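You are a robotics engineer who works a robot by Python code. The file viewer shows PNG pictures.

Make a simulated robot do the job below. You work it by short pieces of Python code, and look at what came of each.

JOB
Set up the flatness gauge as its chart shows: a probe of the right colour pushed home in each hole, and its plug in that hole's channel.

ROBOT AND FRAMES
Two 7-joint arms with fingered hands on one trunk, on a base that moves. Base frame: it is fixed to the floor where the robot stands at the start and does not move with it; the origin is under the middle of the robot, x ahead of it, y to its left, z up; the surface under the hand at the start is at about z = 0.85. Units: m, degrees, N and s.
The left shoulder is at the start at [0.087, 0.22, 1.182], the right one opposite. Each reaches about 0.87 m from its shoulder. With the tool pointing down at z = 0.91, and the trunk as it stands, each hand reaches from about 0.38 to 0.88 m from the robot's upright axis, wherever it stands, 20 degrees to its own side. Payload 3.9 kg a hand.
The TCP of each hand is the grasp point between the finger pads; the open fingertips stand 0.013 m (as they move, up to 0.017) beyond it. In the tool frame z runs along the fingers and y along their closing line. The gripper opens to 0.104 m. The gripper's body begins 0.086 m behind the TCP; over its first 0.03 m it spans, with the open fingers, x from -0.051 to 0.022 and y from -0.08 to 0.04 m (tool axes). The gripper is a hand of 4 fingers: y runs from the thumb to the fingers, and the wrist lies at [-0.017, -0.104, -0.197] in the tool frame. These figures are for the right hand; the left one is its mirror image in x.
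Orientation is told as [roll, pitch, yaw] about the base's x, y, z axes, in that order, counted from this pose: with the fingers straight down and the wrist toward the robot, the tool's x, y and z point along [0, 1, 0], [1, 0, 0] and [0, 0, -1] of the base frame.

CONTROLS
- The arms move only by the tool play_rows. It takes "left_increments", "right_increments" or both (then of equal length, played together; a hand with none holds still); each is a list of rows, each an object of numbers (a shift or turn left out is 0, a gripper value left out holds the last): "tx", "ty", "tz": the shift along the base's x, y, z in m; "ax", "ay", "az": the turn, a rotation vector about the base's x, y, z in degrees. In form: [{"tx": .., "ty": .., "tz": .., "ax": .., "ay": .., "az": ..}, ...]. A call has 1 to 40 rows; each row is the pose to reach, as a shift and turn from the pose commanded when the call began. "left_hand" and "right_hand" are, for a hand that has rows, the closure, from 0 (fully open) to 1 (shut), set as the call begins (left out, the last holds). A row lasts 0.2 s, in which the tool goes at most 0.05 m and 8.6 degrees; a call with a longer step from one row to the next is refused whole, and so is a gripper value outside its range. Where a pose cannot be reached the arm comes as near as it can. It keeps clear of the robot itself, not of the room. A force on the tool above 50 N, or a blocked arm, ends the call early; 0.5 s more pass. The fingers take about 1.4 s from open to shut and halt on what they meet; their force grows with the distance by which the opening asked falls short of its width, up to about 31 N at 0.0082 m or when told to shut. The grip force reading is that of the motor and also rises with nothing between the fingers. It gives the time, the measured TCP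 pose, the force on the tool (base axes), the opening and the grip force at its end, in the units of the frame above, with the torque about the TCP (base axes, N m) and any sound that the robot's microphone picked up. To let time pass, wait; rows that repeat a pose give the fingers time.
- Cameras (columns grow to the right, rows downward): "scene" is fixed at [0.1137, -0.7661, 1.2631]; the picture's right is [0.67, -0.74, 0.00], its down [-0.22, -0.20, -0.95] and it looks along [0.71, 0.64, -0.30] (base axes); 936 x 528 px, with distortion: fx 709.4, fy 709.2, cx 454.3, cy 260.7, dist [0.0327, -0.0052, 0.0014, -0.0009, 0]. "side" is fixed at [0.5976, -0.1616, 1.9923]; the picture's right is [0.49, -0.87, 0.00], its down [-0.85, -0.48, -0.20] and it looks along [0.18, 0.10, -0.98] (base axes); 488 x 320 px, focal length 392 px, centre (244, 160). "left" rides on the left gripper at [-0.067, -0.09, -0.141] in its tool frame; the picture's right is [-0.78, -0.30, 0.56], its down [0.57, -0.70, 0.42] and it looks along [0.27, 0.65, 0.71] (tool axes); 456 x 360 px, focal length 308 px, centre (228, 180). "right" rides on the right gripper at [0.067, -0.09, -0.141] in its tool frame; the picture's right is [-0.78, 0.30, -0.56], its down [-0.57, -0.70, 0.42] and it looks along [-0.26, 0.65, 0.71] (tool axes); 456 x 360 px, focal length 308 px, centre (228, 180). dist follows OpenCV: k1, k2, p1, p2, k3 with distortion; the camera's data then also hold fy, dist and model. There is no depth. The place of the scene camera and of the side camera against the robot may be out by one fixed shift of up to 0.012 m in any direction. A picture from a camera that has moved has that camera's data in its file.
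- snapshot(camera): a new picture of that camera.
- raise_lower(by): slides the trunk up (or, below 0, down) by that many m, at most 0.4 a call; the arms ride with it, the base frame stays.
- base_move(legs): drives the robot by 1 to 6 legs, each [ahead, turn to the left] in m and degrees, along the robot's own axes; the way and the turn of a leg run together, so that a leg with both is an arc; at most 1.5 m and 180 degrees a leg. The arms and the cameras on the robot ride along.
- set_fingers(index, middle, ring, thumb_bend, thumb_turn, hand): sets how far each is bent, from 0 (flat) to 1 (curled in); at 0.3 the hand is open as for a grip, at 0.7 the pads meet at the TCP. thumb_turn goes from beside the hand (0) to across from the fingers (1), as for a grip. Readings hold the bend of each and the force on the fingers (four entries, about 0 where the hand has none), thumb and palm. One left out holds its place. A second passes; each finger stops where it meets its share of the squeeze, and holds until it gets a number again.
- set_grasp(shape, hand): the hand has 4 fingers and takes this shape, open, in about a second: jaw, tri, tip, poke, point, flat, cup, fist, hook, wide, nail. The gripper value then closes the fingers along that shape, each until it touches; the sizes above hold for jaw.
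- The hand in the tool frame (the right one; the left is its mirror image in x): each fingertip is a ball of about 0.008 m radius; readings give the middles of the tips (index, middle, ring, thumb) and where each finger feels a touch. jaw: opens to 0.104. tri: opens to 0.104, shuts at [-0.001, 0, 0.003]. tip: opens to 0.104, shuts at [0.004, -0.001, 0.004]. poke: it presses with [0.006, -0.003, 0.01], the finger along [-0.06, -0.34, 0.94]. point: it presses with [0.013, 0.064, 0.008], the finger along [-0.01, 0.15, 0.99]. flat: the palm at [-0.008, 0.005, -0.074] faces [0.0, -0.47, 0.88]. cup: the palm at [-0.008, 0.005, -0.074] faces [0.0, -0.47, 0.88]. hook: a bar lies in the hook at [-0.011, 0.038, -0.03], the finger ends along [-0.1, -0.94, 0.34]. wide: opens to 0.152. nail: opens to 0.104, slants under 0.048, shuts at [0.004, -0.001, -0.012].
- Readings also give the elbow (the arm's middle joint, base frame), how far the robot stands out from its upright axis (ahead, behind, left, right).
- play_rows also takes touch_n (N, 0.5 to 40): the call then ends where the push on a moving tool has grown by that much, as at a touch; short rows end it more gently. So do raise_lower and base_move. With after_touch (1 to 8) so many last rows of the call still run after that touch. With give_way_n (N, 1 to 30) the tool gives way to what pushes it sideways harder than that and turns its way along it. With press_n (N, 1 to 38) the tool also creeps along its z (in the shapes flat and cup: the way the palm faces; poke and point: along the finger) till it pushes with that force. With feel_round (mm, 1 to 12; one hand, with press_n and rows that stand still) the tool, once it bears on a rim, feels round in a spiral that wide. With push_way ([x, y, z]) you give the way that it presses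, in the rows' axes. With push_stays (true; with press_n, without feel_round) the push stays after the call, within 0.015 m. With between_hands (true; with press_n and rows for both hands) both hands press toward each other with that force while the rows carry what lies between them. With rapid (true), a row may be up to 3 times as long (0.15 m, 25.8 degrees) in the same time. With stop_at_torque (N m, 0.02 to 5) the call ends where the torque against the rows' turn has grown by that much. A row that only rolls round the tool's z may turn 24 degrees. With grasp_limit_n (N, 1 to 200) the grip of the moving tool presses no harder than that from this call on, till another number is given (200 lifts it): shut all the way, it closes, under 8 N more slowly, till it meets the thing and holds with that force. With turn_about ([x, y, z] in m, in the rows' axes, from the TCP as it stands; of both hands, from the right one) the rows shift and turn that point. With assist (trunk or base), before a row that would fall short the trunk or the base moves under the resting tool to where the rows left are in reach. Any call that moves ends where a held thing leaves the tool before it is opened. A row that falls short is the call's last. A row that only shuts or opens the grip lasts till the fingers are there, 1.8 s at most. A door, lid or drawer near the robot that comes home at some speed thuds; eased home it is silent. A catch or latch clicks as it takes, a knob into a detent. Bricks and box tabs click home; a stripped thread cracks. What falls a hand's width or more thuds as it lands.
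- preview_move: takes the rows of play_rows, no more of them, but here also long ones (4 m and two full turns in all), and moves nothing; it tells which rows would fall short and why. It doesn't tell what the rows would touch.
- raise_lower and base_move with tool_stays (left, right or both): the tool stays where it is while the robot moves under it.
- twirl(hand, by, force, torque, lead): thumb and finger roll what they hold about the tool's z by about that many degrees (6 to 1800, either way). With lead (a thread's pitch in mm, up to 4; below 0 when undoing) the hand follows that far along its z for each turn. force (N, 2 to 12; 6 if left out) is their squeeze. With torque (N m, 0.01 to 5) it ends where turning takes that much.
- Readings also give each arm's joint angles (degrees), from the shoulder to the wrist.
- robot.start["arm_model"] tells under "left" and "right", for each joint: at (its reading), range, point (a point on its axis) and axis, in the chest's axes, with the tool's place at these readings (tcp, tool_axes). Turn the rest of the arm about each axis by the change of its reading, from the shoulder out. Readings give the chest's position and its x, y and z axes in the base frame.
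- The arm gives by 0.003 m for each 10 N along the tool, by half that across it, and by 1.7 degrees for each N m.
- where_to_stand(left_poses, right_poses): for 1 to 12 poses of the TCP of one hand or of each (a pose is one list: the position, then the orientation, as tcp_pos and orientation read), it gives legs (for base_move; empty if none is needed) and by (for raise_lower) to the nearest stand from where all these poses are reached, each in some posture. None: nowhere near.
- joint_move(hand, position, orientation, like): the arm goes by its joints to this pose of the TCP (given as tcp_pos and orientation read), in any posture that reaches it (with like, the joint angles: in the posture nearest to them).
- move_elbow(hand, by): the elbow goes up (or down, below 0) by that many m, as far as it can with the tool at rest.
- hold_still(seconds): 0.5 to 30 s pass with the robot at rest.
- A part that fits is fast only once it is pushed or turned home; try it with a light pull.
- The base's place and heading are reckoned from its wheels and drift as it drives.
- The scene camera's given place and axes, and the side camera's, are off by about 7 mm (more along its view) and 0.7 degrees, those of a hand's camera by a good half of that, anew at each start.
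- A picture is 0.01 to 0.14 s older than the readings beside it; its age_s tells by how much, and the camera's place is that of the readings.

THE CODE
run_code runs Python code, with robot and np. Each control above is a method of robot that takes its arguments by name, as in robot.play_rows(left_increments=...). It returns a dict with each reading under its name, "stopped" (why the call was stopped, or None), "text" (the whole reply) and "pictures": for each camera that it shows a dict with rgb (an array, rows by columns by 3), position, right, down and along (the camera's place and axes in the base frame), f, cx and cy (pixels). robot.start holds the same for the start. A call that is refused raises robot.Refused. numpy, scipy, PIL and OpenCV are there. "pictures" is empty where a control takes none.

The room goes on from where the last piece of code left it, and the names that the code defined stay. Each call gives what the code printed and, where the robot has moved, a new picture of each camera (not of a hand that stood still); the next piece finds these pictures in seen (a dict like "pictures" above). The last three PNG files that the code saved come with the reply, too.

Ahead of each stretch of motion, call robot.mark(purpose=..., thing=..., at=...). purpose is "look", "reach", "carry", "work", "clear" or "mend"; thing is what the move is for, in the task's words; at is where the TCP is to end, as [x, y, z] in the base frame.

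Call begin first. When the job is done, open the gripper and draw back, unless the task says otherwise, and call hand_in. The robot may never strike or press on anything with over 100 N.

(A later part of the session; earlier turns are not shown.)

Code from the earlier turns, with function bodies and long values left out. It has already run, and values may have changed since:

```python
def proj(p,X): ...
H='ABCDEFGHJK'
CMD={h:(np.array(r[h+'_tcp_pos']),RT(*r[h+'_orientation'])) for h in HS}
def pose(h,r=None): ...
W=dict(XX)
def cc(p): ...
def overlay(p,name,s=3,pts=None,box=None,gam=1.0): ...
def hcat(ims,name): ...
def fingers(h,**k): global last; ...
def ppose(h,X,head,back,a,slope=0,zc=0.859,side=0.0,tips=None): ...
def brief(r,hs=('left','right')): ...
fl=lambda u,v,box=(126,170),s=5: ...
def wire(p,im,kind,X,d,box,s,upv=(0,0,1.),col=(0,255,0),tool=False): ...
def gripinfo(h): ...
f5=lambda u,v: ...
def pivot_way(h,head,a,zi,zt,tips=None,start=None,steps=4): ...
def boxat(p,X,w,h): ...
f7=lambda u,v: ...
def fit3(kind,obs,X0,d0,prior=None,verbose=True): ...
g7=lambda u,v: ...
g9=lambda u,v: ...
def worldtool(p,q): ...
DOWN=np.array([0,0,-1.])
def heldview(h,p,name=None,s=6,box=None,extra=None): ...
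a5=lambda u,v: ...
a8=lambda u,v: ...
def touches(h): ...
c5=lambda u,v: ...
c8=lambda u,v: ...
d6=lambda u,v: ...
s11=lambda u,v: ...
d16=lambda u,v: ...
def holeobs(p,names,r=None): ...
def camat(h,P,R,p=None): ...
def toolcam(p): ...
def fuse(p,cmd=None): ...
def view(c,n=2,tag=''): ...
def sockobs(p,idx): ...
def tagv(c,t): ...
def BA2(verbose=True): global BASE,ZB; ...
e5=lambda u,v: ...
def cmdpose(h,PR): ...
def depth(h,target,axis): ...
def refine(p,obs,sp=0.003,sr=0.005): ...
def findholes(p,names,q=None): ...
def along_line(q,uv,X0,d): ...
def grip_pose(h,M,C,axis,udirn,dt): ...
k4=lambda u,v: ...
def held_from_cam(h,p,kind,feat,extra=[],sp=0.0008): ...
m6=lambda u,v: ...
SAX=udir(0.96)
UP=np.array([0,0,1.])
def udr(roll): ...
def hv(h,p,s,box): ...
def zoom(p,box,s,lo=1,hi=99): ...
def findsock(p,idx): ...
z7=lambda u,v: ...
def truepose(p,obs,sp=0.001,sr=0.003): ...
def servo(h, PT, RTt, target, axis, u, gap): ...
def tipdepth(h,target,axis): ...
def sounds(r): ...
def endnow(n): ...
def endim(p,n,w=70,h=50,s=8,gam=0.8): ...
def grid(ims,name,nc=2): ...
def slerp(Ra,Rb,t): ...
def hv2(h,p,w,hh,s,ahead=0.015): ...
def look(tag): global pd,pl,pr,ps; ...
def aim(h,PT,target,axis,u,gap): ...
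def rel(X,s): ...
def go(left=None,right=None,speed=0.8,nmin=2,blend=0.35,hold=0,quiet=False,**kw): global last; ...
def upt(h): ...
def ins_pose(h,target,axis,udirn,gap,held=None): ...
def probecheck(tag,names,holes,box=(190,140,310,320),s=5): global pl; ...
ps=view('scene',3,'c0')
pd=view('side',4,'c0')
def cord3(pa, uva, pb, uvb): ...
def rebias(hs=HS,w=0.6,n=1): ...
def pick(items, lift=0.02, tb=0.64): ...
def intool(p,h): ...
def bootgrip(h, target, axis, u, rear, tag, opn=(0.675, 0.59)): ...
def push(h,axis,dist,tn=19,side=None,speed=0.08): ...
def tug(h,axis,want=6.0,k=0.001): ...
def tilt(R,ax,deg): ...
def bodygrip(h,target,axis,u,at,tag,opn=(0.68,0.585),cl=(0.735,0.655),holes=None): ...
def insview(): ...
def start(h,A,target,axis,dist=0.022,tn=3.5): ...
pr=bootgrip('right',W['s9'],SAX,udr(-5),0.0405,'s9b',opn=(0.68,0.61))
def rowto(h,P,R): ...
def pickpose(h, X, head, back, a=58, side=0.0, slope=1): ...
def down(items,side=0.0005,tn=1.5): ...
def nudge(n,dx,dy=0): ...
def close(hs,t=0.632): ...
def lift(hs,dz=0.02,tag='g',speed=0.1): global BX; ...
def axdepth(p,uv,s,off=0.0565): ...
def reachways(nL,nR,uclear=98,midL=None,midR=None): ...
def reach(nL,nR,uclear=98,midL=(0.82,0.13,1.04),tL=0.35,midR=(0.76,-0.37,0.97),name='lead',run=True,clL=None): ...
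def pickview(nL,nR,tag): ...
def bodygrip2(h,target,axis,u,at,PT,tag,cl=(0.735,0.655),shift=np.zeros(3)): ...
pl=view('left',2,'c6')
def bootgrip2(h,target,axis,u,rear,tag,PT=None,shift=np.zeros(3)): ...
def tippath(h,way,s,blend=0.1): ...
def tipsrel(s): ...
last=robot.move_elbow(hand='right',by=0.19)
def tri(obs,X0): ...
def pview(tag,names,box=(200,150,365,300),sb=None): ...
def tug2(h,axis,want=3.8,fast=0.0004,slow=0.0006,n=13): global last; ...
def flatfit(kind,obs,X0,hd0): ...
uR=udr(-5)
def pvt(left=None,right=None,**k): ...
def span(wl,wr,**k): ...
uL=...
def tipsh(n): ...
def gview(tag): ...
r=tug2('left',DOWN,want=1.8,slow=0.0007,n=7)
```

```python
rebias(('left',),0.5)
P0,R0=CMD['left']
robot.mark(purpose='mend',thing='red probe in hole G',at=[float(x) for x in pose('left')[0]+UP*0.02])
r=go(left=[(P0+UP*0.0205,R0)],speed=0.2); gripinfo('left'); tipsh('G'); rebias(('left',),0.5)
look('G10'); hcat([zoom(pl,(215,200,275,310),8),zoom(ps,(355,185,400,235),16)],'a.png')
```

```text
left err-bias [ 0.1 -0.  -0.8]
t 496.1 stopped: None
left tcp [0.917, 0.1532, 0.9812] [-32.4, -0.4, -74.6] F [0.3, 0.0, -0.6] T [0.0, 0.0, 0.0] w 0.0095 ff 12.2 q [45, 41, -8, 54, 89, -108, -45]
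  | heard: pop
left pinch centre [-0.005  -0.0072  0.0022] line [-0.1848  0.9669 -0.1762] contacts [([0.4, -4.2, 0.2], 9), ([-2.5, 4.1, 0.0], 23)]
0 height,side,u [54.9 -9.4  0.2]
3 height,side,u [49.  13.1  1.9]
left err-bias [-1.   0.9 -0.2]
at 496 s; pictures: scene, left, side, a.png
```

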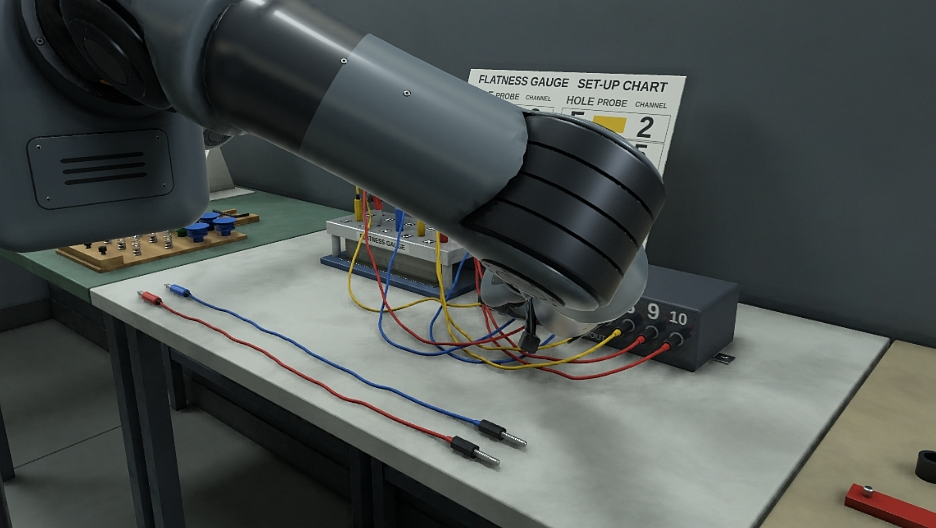

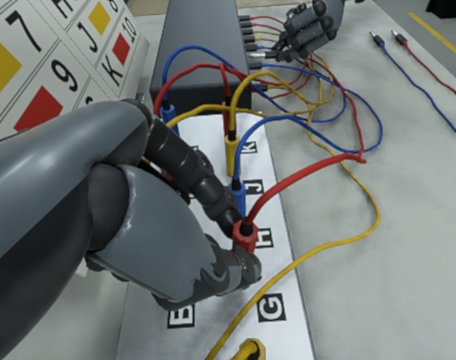

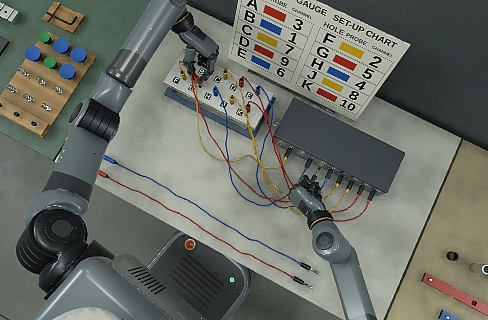

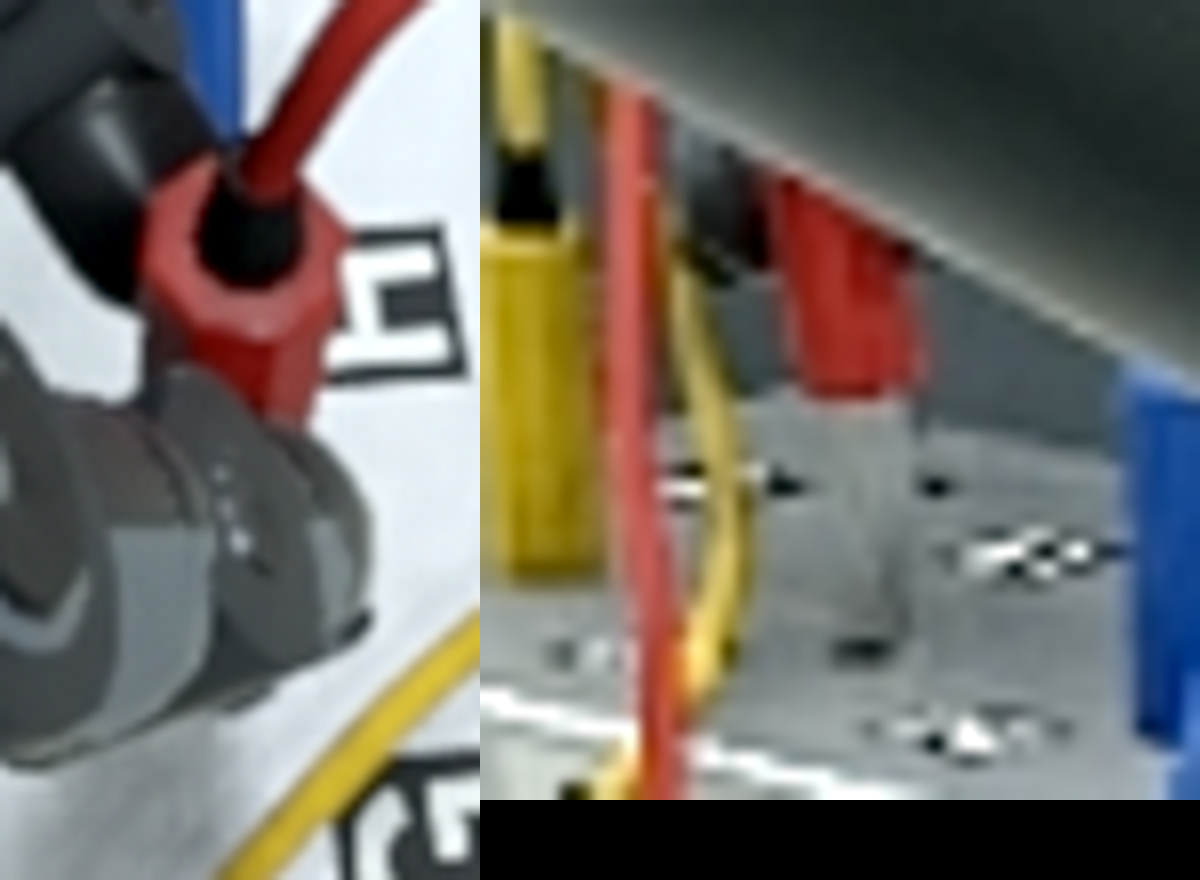

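```python
held_from_cam('left',pl,'probe',[('rear',(245.6,231.5),0.8),('boot',(246.9,223.1),1.0)],extra=[(intool(ps,'left'),'front',(378.6,209.1),0.7),(intool(ps,'left'),'tip',(380.7,224.8),0.9)],sp=0.0015)
AL=aim('left',tagv('left','G10')['pose'],W['G'],DOWN,uL,0.002)
hcat([hv2('left',pl,90,110,6,0.02),hv2('left',ps,50,60,10,0.025),hv2('left',pd,36,36,15)],'a.png')
```

```text
probe [-0.0059 -0.0071  0.0051] [0.5332 0.126  0.8365] [ 0.2  0.4 -0.4 -0.4  0.2  0.4  0.3 -0.6  0.6  0.6 -0.5]
pinch along -2.1 off [ 1.9  0.8 -1.3] tilt 57.5
left tip gap 3.5 off [ 0.6 -5.   0. ] axis err 7.5 move [ 1.3 -0.9 -2.1] true-cmd [ 3.1 -3.9 -5.8]
at 496 s; pictures: a.png
```

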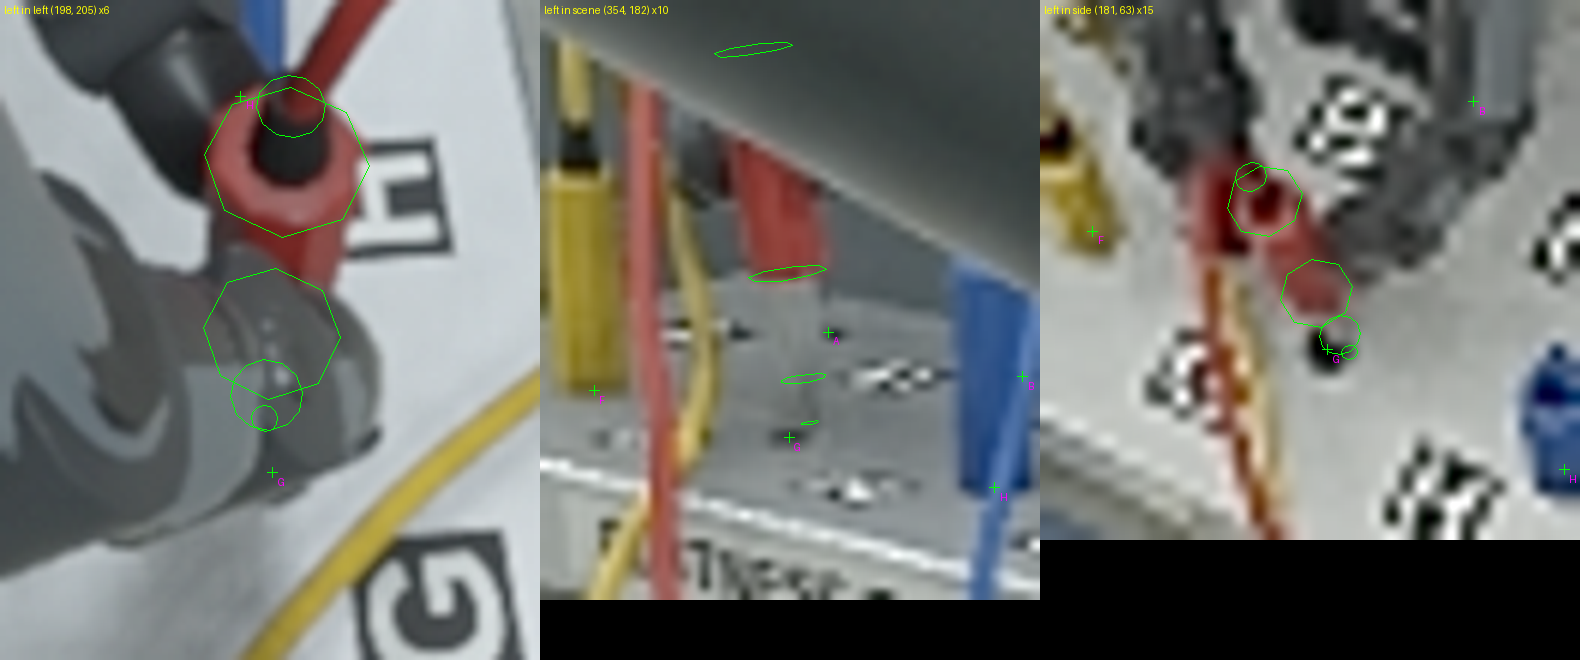

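```python
robot.mark(purpose='work',thing='red probe into hole G',at=[float(x) for x in pose('left')[0]+DOWN*0.03])
r=start('left',(AL[0]+UP*0.0005,AL[1]),W['G'],DOWN,dist=0.0265,tn=6); tipsh('G'); print(r['left_bend']); gview('G11')
```

```text
t 499.1 stopped: None
left tcp [0.9195, 0.1525, 0.9561] [-32.5, 7.6, -74.3] F [-0.4, 0.1, 4.8] T [0.05, 0.08, 0.02] w 0.0092 ff 13.3 q [48, 39, -13, 50, 83, -107, -45]
tip in by 21.1 mm, off [0.6 0.9 0. ]
[12.9, 0.0, 0.0, 0.1, 13.0, 0.0]
left pinch centre [-0.0054 -0.0079  0.002 ] line [-0.1397  0.9778 -0.1561] contacts [([0.2, -4.8, 0.8], 6), ([-1.1, 5.7, 0.8], 17)]
0 height,side,u [ 29.3 -11.3   2.4]
3 height,side,u [27.4 13.   3.4]
[0.72, 1.0, 1.0, 0.63, 0.99]
at 499 s; pictures: scene, left, side, a.png
```

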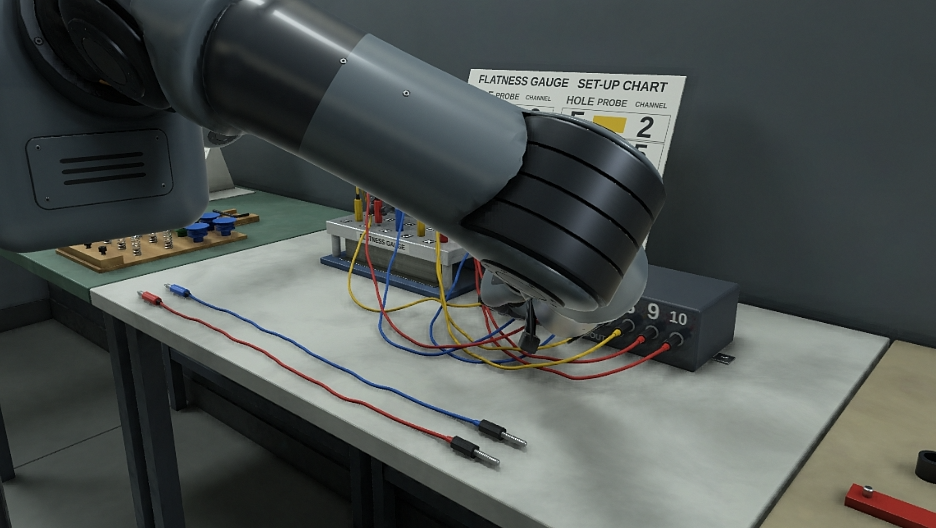

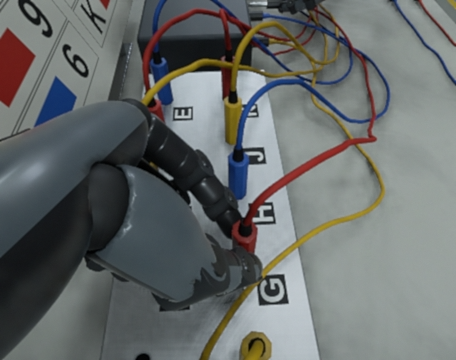

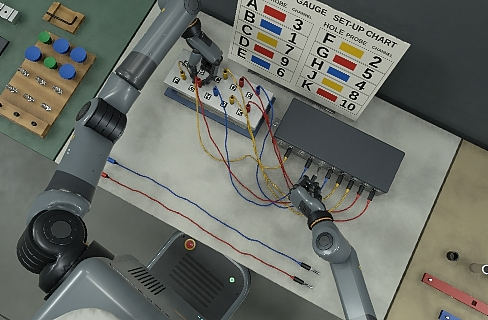

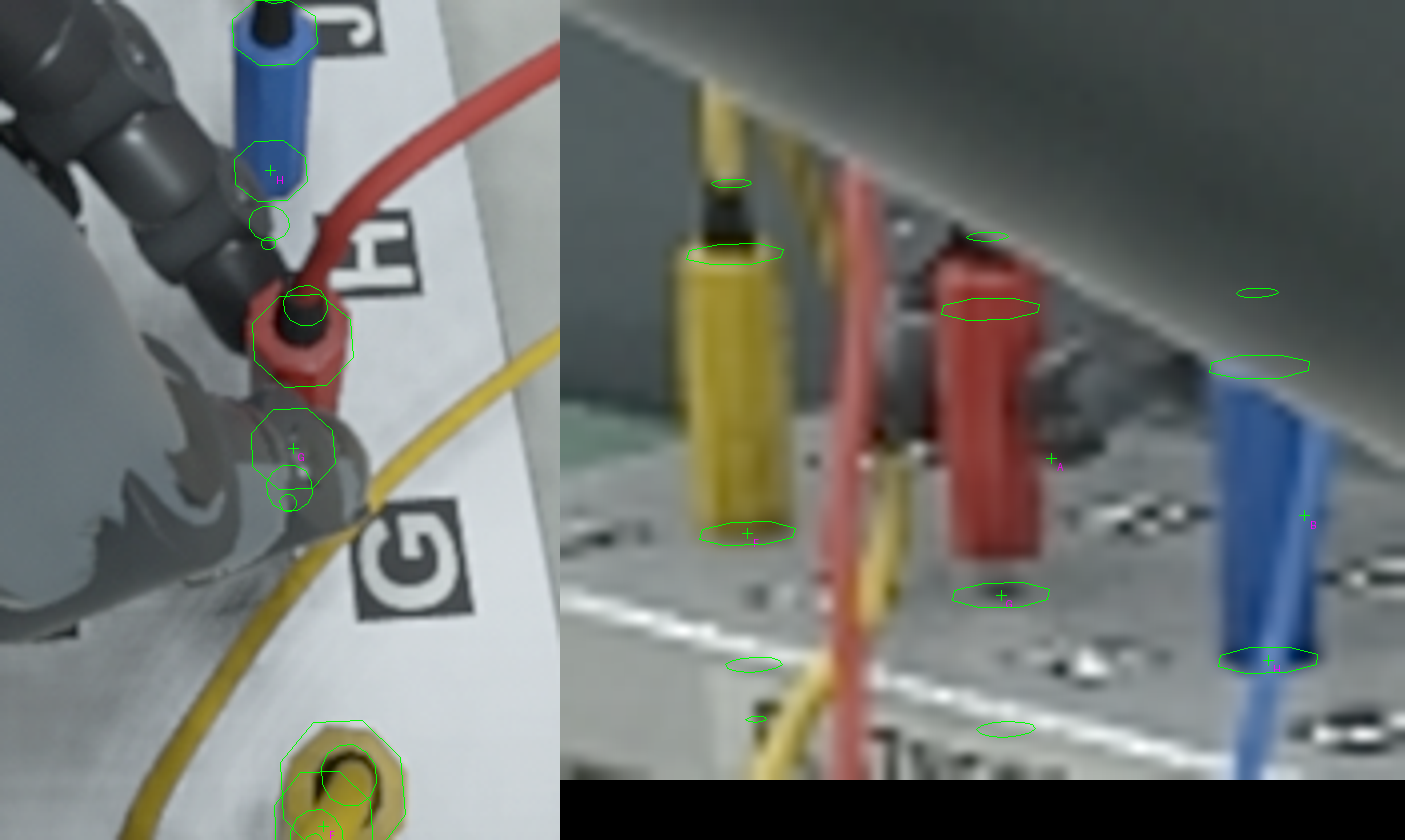

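```python
r=push('left',DOWN,0.014,tn=11,side=-uL*0.0015); tipsh('G'); touches('left'); print(r['left_bend']); gview('G12')
```

```text
t 500.8 stopped: None
left tcp [0.9198, 0.1526, 0.9442] [-32.6, 7.6, -74.4] F [2.7, 1.2, 7.5] T [0.0, 0.1, -0.02] w 0.0093 ff 13.6 q [48, 38, -14, 48, 83, -106, -46]
[13.7, 0.1, 0.0, 0.0, 13.1, 0.0] cmd [ -1.4  -0.4 -14. ] moved [  0.3   0.1 -11.9]
left pinch centre [-0.008  -0.0086  0.003 ] line [ 0.1019  0.9904 -0.0937] contacts [([-2.1, -4.3, 1.2], 22), ([-2.0, 6.6, -0.3], 23)]
0 height,side,u [ 15.8 -10.5   2.2]
3 height,side,u [18.4 13.7 -1. ]
left touch world [[0.911, 0.1507, 0.9465], None, None, [0.9051, 0.1627, 0.9489]]
[0.72, 1.0, 1.0, 0.66, 0.95]
at 501 s; pictures: scene, left, side, a.png
```

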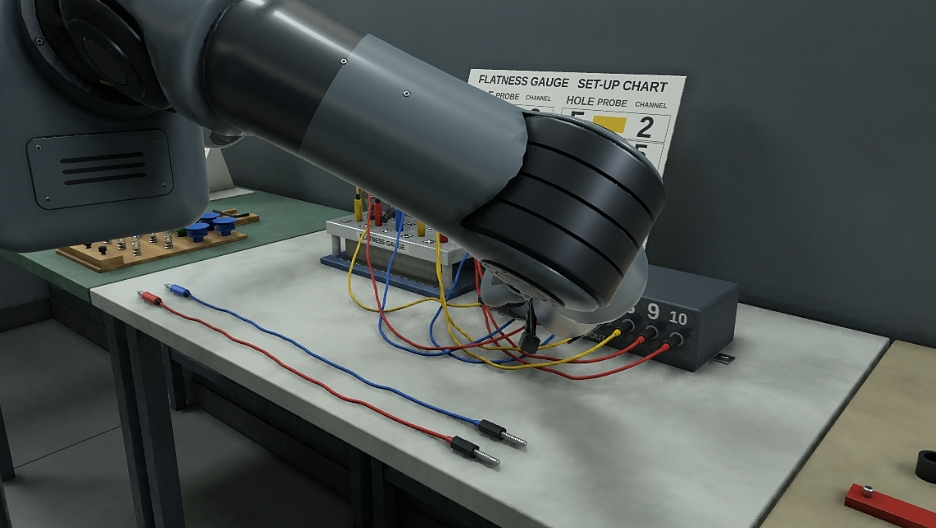

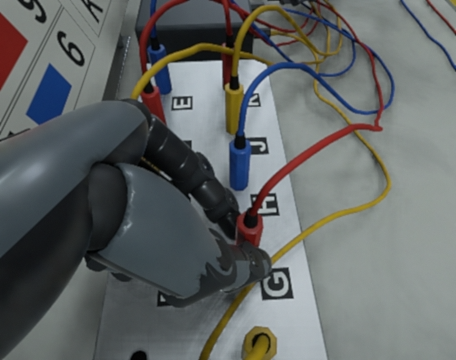

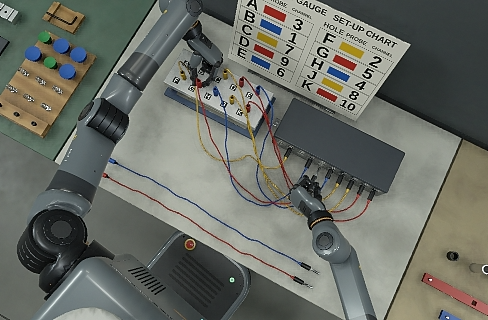

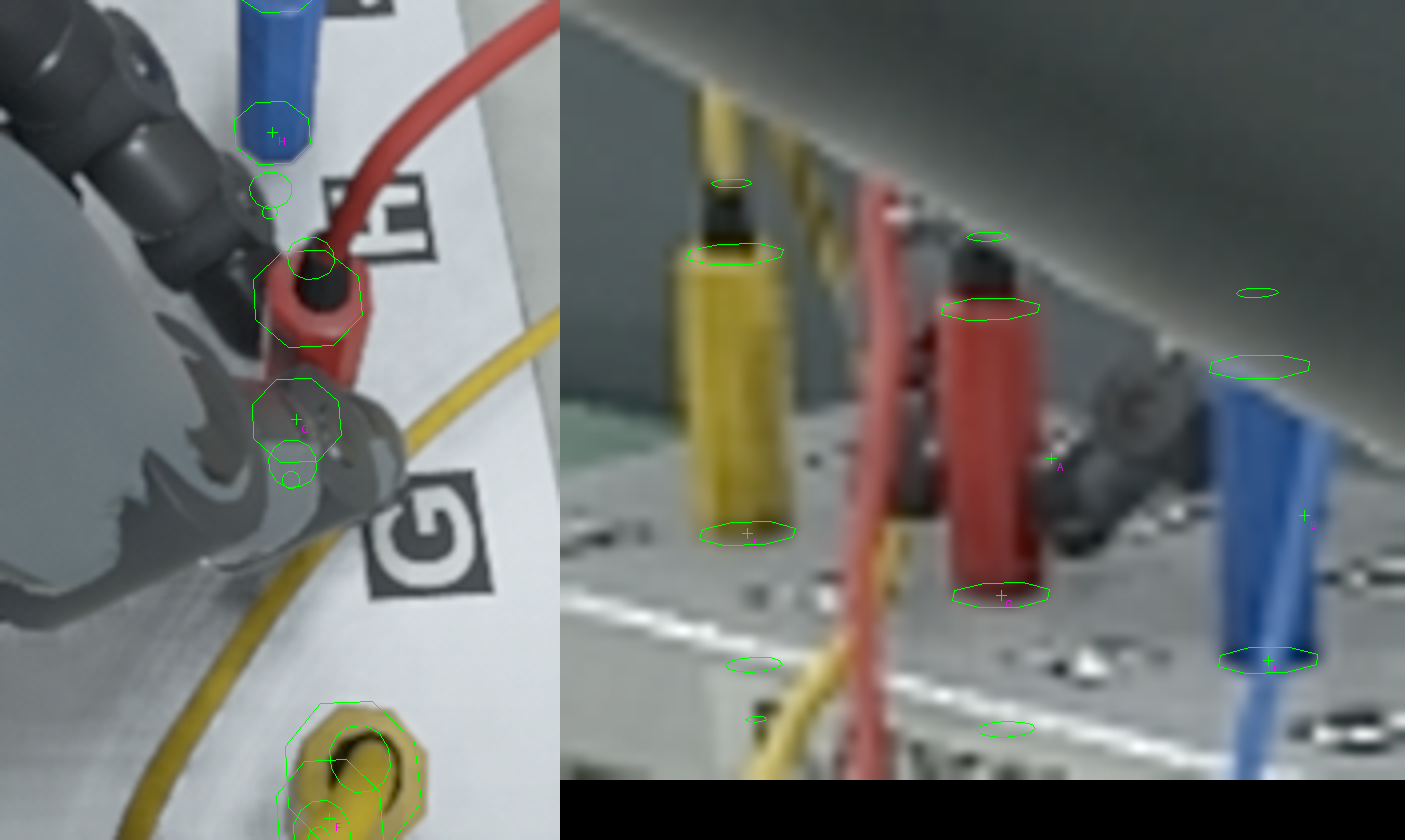

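```python
r=push('left',DOWN,0.0055,tn=9,side=np.array([0.0003,0.0003,0]),speed=0.1); tipsh('G'); touches('left'); print(r['left_bend']); gview('G13')
```

```text
t 501.8 stopped: None
left tcp [0.9193, 0.1521, 0.9406] [-32.4, 7.5, -74.6] F [3.8, 0.7, 14.2] T [0.0, 0.13, -0.01] w 0.0093 ff 13.8 q [48, 38, -14, 47, 82, -105, -47]
  | heard: snap
[15.0, 0.0, 0.1, 0.0, 13.8, 0.0] cmd [ 0.3  0.3 -5.5] moved [-0.5 -0.5 -3.6]
left pinch centre [-0.008  -0.0086  0.003 ] line [ 0.1019  0.9904 -0.0937] contacts [([-1.0, -4.3, 0.8], 9), ([-0.6, 7.0, -0.2], 11)]
0 height,side,u [ 12.2 -10.8   1.5]
3 height,side,u [14.8 13.4 -1.6]
left touch world [[0.9115, 0.1505, 0.9426], None, None, [0.9057, 0.1623, 0.9443]]
[0.72, 1.0, 1.0, 0.66, 0.95]
at 502 s; pictures: scene, left, side, a.png
```

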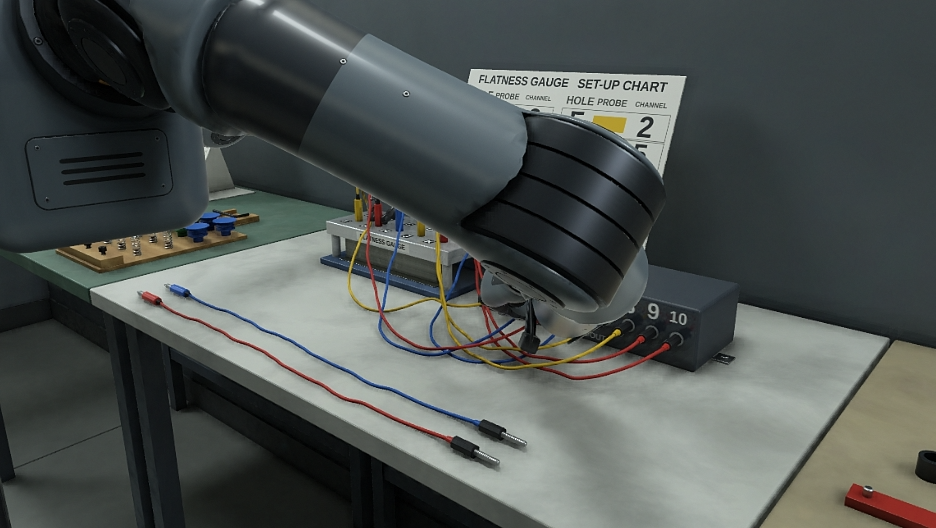

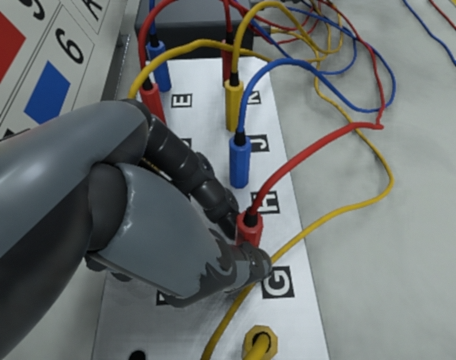

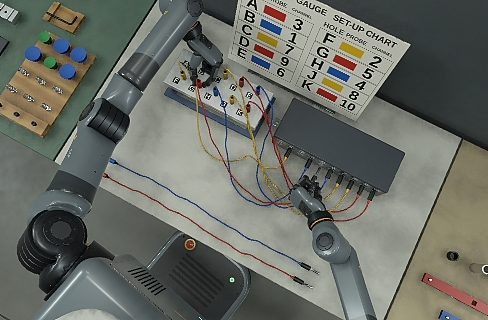

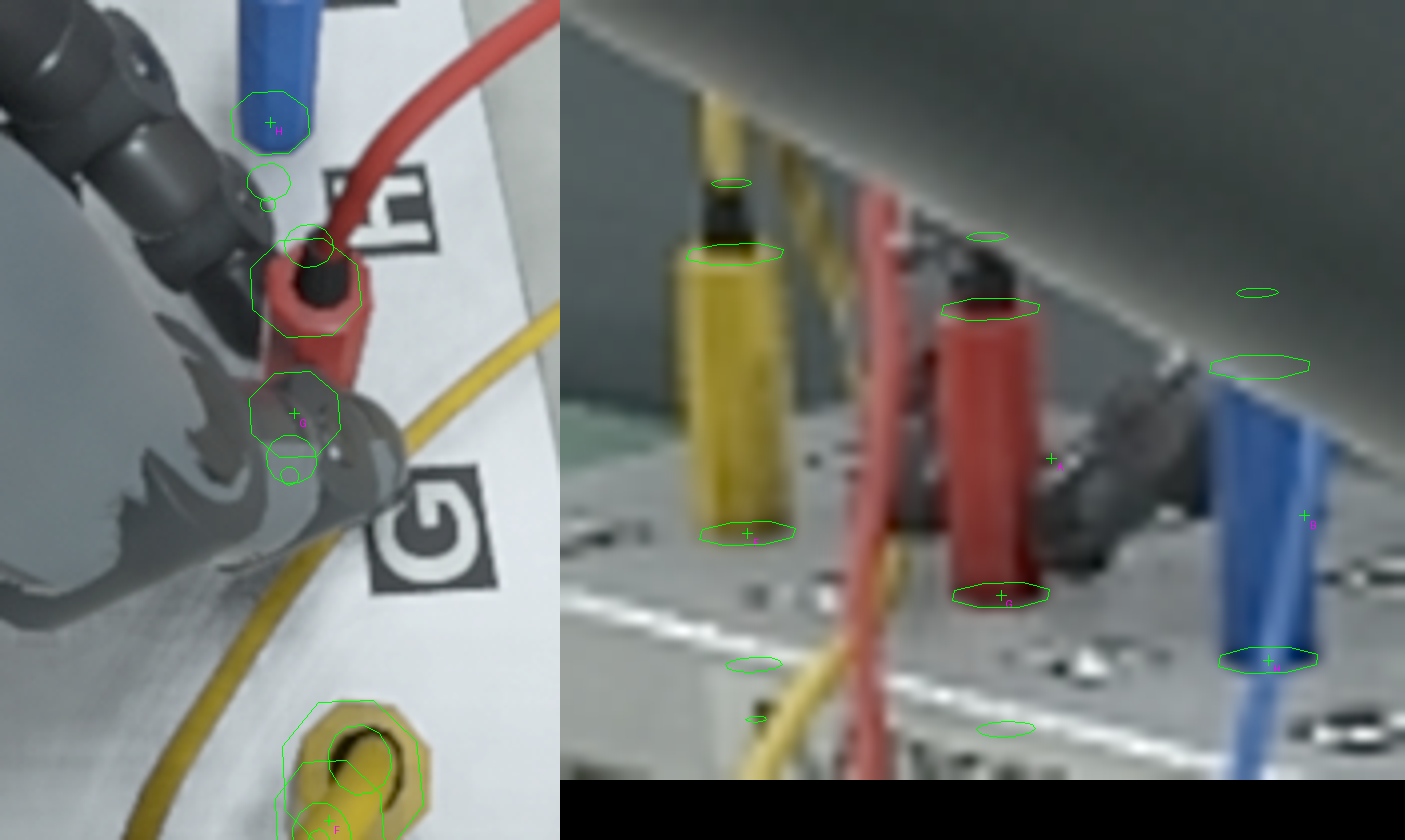

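```python
r=tug2('left',DOWN,want=2.1,fast=0.00055,slow=0.0007,n=15); tipsh('G'); print(r['left_bend']); gview('G14')
```

```text
t 503.7 stopped: stopped in row 7 (left hand): the force on the tool changed by as much as was asked; the commanded pose now lies on the row's line, as far along as the tool got
left tcp [0.9207, 0.1528, 0.9438] [-32.5, 7.6, -74.3] F [-0.5, 0.0, -1.1] T [0.0, 0.01, 0.02] w 0.0095 ff 11.8 q [48, 38, -14, 47, 82, -106, -47]
push was 14.2 moved [1.4 0.7 3.2] [11.9, 0.1, 0.0, 0.0, 11.2, 0.0]
left pinch centre [-0.0075 -0.0083  0.0025] line [ 0.0636  0.9962 -0.0593] contacts [([-1.2, -3.3, 1.2], 22), ([-1.5, 6.5, 1.1], 21)]
0 height,side,u [ 15.4 -10.6   3.1]
3 height,side,u [18.1 12.8  1.2]
[0.71, 1.0, 1.0, 0.67, 0.95]
at 504 s; pictures: scene, side, a.png
```

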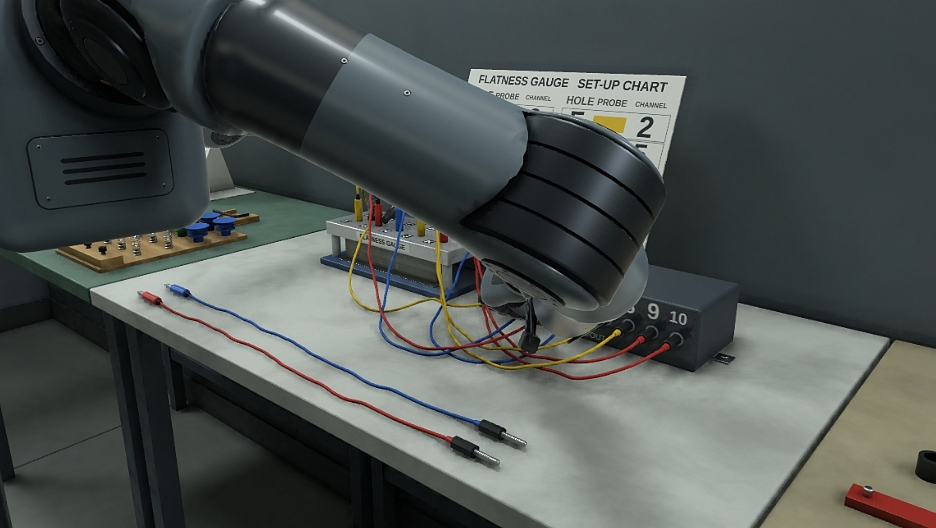

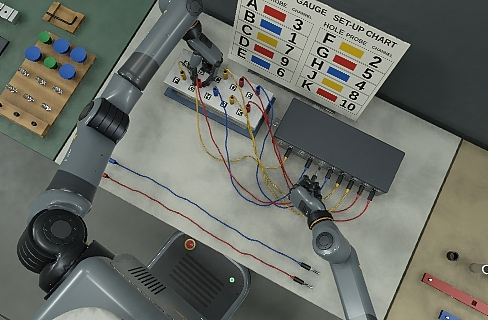

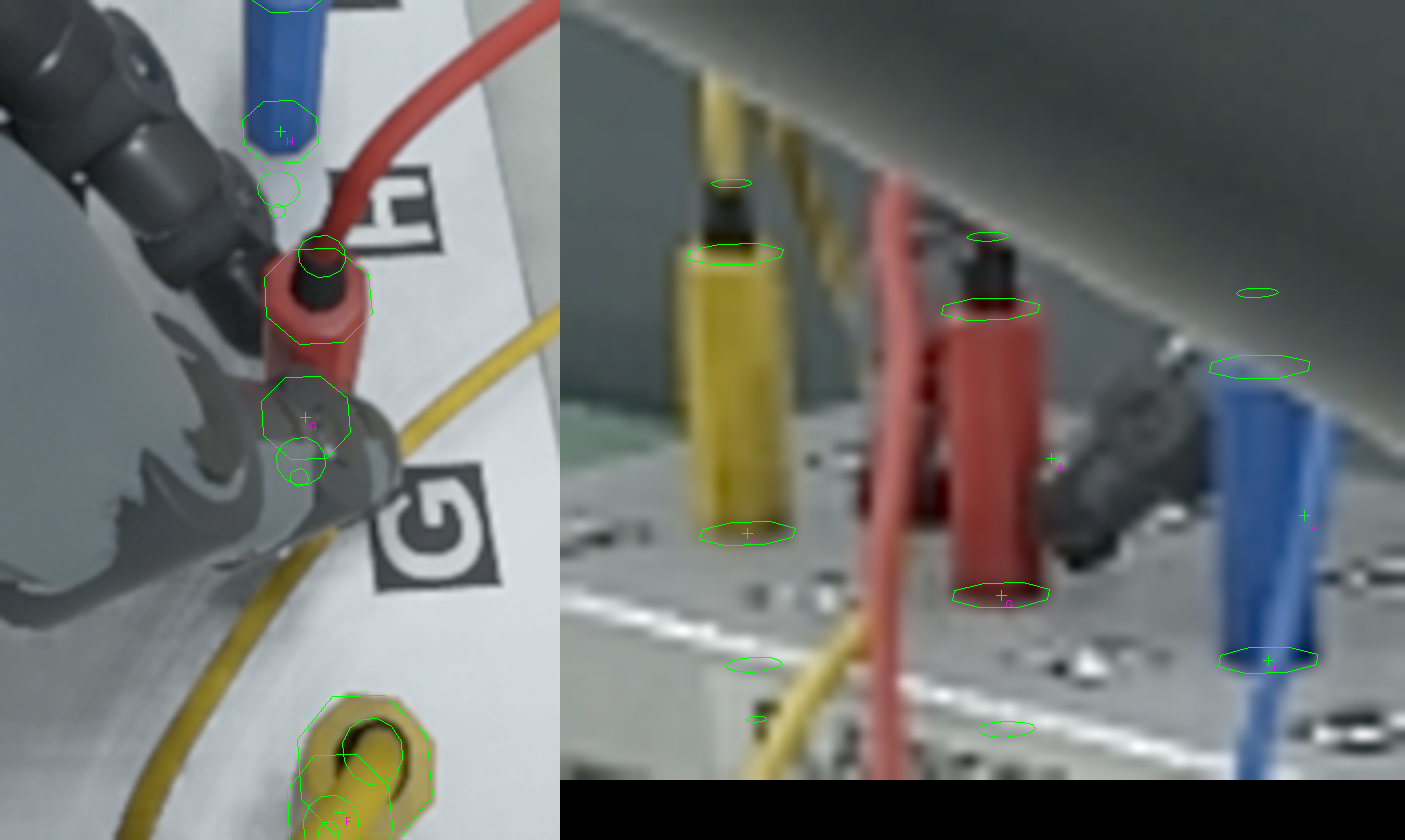

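```python
robot.mark(purpose='clear',thing='red probe in hole G',at=[float(x) for x in pose('left')[0]])
fingers('left',index=0.685,thumb_bend=0.61,thumb_turn=0.95); rebias(w=0.7); touches('left'); tipsh('G'); gripinfo('right')
gview('G15')
grid([zoom(pr,(185,215,240,310),9),zoom(pd,(300,155,335,190),18)],'b.png',2)
```

```text
left w 0.0182 ff 0.0 bend [0.68, 1.0, 1.0, 0.61, 0.97] F [0.3, -0.1, 0.8] stopped None
left index [0.9136 0.1413 0.9427] thumb [0.9074 0.1731 0.9454] tool [-0.0083  0.0107  0.0036] [-0.0052 -0.0217  0.0036] forces [0.0, 0.0, 0.1, 0.0, 0.0, 0.0] {}
left err-bias [-1.4  1.3 -1.1]
right err-bias [-0.5 -1.8  0.9]
left touch world []
0 height,side,u [ 12.7 -16.   -0.2]
3 height,side,u [15.4 16.3  2.5]
right pinch centre [ 0.007  -0.005   0.0026] line [0.     0.9984 0.0573] contacts [([0.9, -5.1, -0.6], 11), ([0.2, 5.9, 0.9], 6)]
at 505 s; pictures: scene, left, side, a.png, b.png
```

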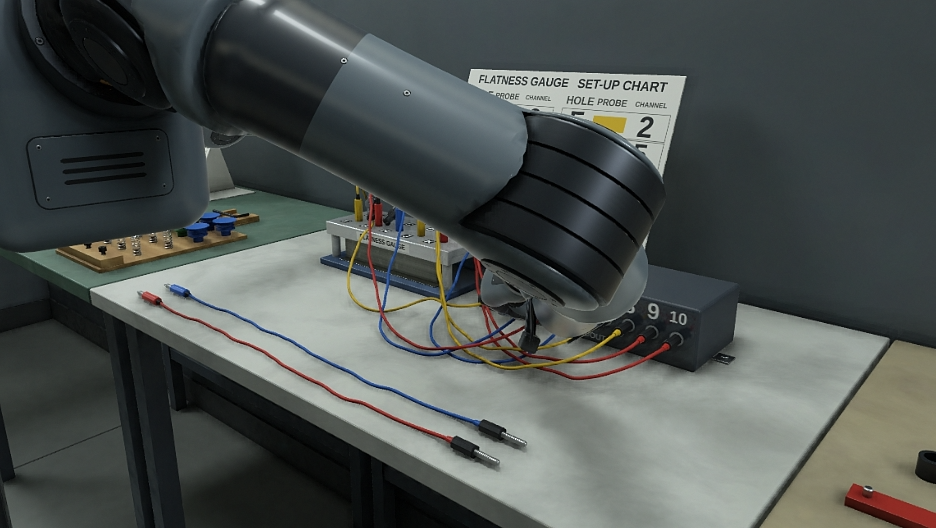

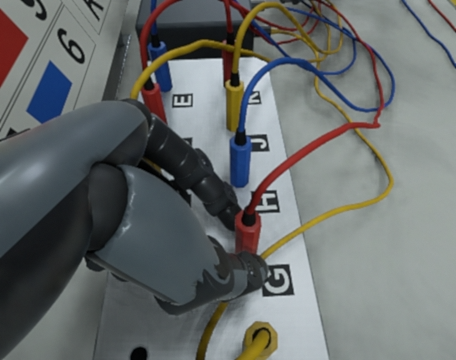

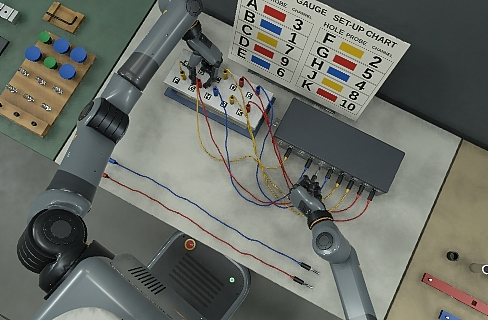

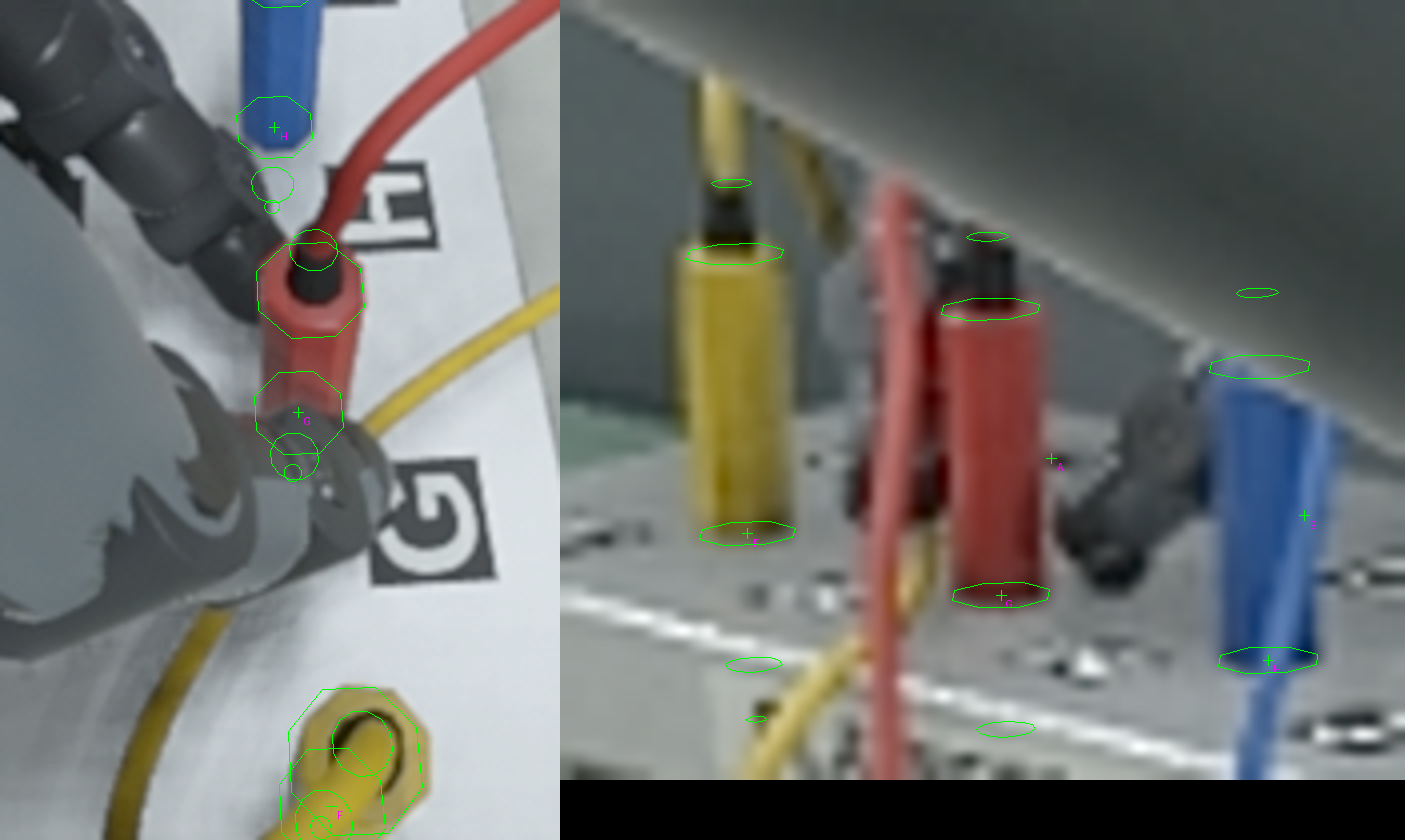

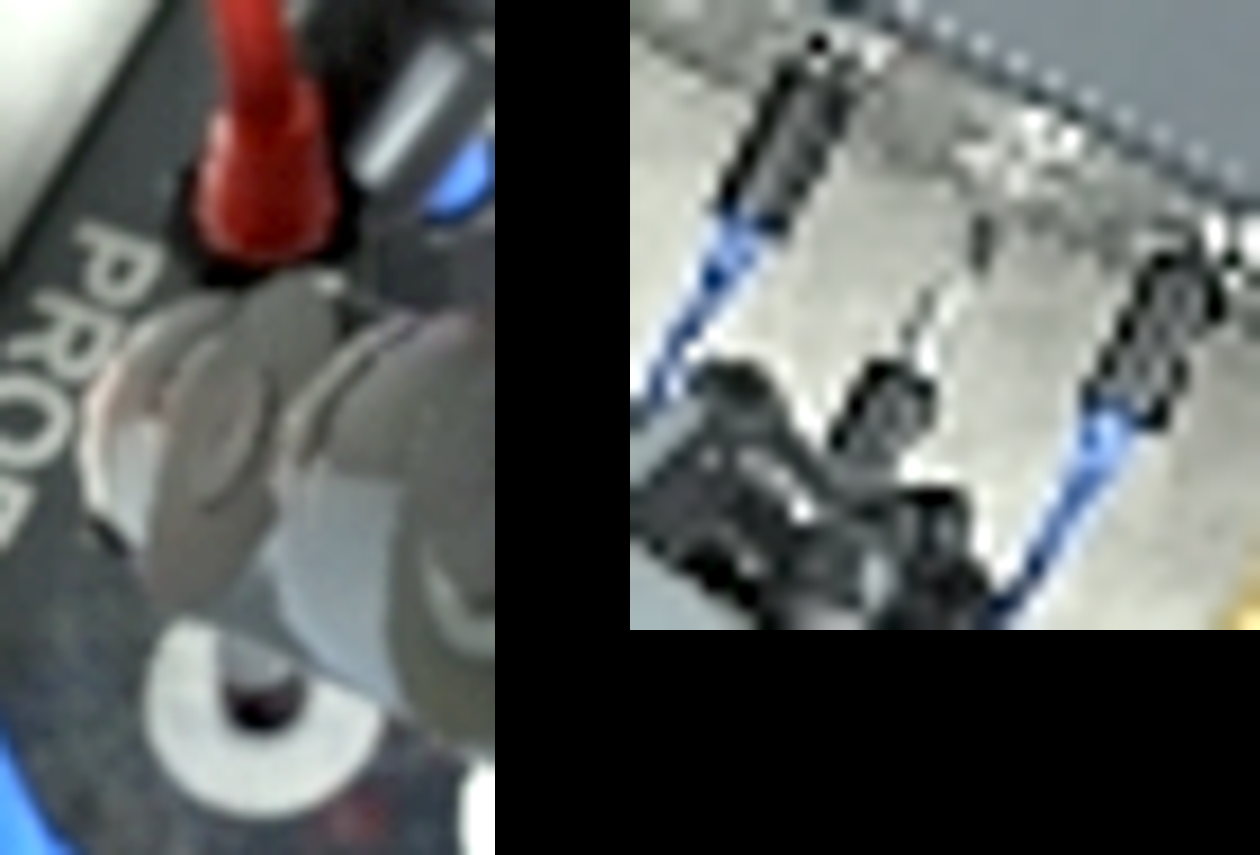

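```python
PTR=truepose(pr,{'s5':np.array([214.3,292.8])}); print('pred s5',proj(cc(pr),W['s5']),'true-meas',np.round(1000*(PTR[0]-pose('right')[0]),1))
held_from_cam('right',pr,'plug',[('rear',(214.6,237.8),1.0),('boot',(214.1,226.9),1.5),('tip',(213.3,288.5),0.7)],extra=[(intool(pd,'right'),'front',(315.3,175.7),1.0),(intool(pd,'right'),'tip',(319.7,166.9),1.3)],sp=0.0015)
AR=aim('right',PTR,W['s5'],SAX,uR,0.003)
hcat([hv2('right',pr,80,100,7,0.02),hv2('right',pd,46,46,12)],'a.png')
```

```text
refine [-0.2 -0.3  0.1  0.7 -0.4  0.2] res 0.1
pred s5 [[213.9078 292.0552]] true-meas [-0.1  1.4 -0.7]
plug [ 0.0036 -0.0049  0.0121] [-0.5646 -0.0833  0.8211] [-0.1  0.3  0.5 -0.1  0.1 -0.1  0.3  0.2  0.4  0.4 -0.7 -0.1 -0.5]
pinch along -9.7 off [-2.1 -0.2 -1.5] tilt 55.5
right tip gap 8.7 off [ 0.  -1.2 -0.2] axis err 2.1 move [ 5.6 -0.6  0.5] true-cmd [12.7  2.6 -1. ]
at 505 s; pictures: a.png
```

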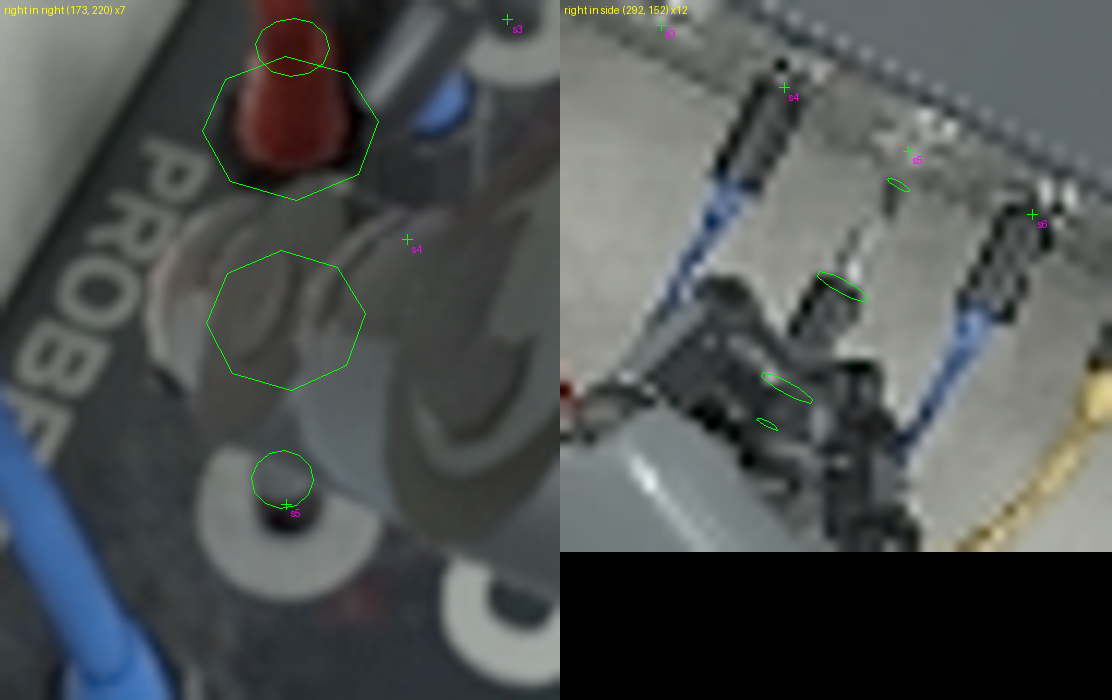

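```python
robot.mark(purpose='work',thing='red plug into channel 5',at=[float(x) for x in pose('right')[0]+SAX*0.035])
r=start('right',AR,W['s5'],SAX,dist=0.024,tn=7); tipsrel('s5'); touches('right'); print(r['right_bend']); look('G16')
grid([zoom(pr,(170,200,260,330),5),zoom(pd,(295,150,345,195),14)],'a.png',2)
```

```text
t 506.9 stopped: None
right tcp [0.8497, -0.2512, 0.8993] [-54.4, 4.7, 95.3] F [-4.2, 0.2, 0.4] T [0.04, 0.05, -0.01] w 0.009 ff 11.7 q [35, 60, -65, 94, -57, 14, 44]
tip in by 17.1 mm, off [ 0.  -0.7 -0.8]
[11.2, 0.0, 0.0, 0.0, 11.3, 0.0]
right pinch centre [ 0.0074 -0.0047  0.0026] line [-0.0337  0.9977  0.0589] contacts [([0.8, -4.0, -0.6], 11), ([0.5, 5.5, 1.5], 14)]
0 [-35.4  11.2   1.1]
3 [-35.2 -12.5   3.2]
right touch world [[0.8471, -0.2489, 0.8912], None, None, [0.8487, -0.263, 0.8915]]
[0.71, 1.0, 1.0, 0.62, 0.96]
at 507 s; pictures: scene, right, side, a.png
```

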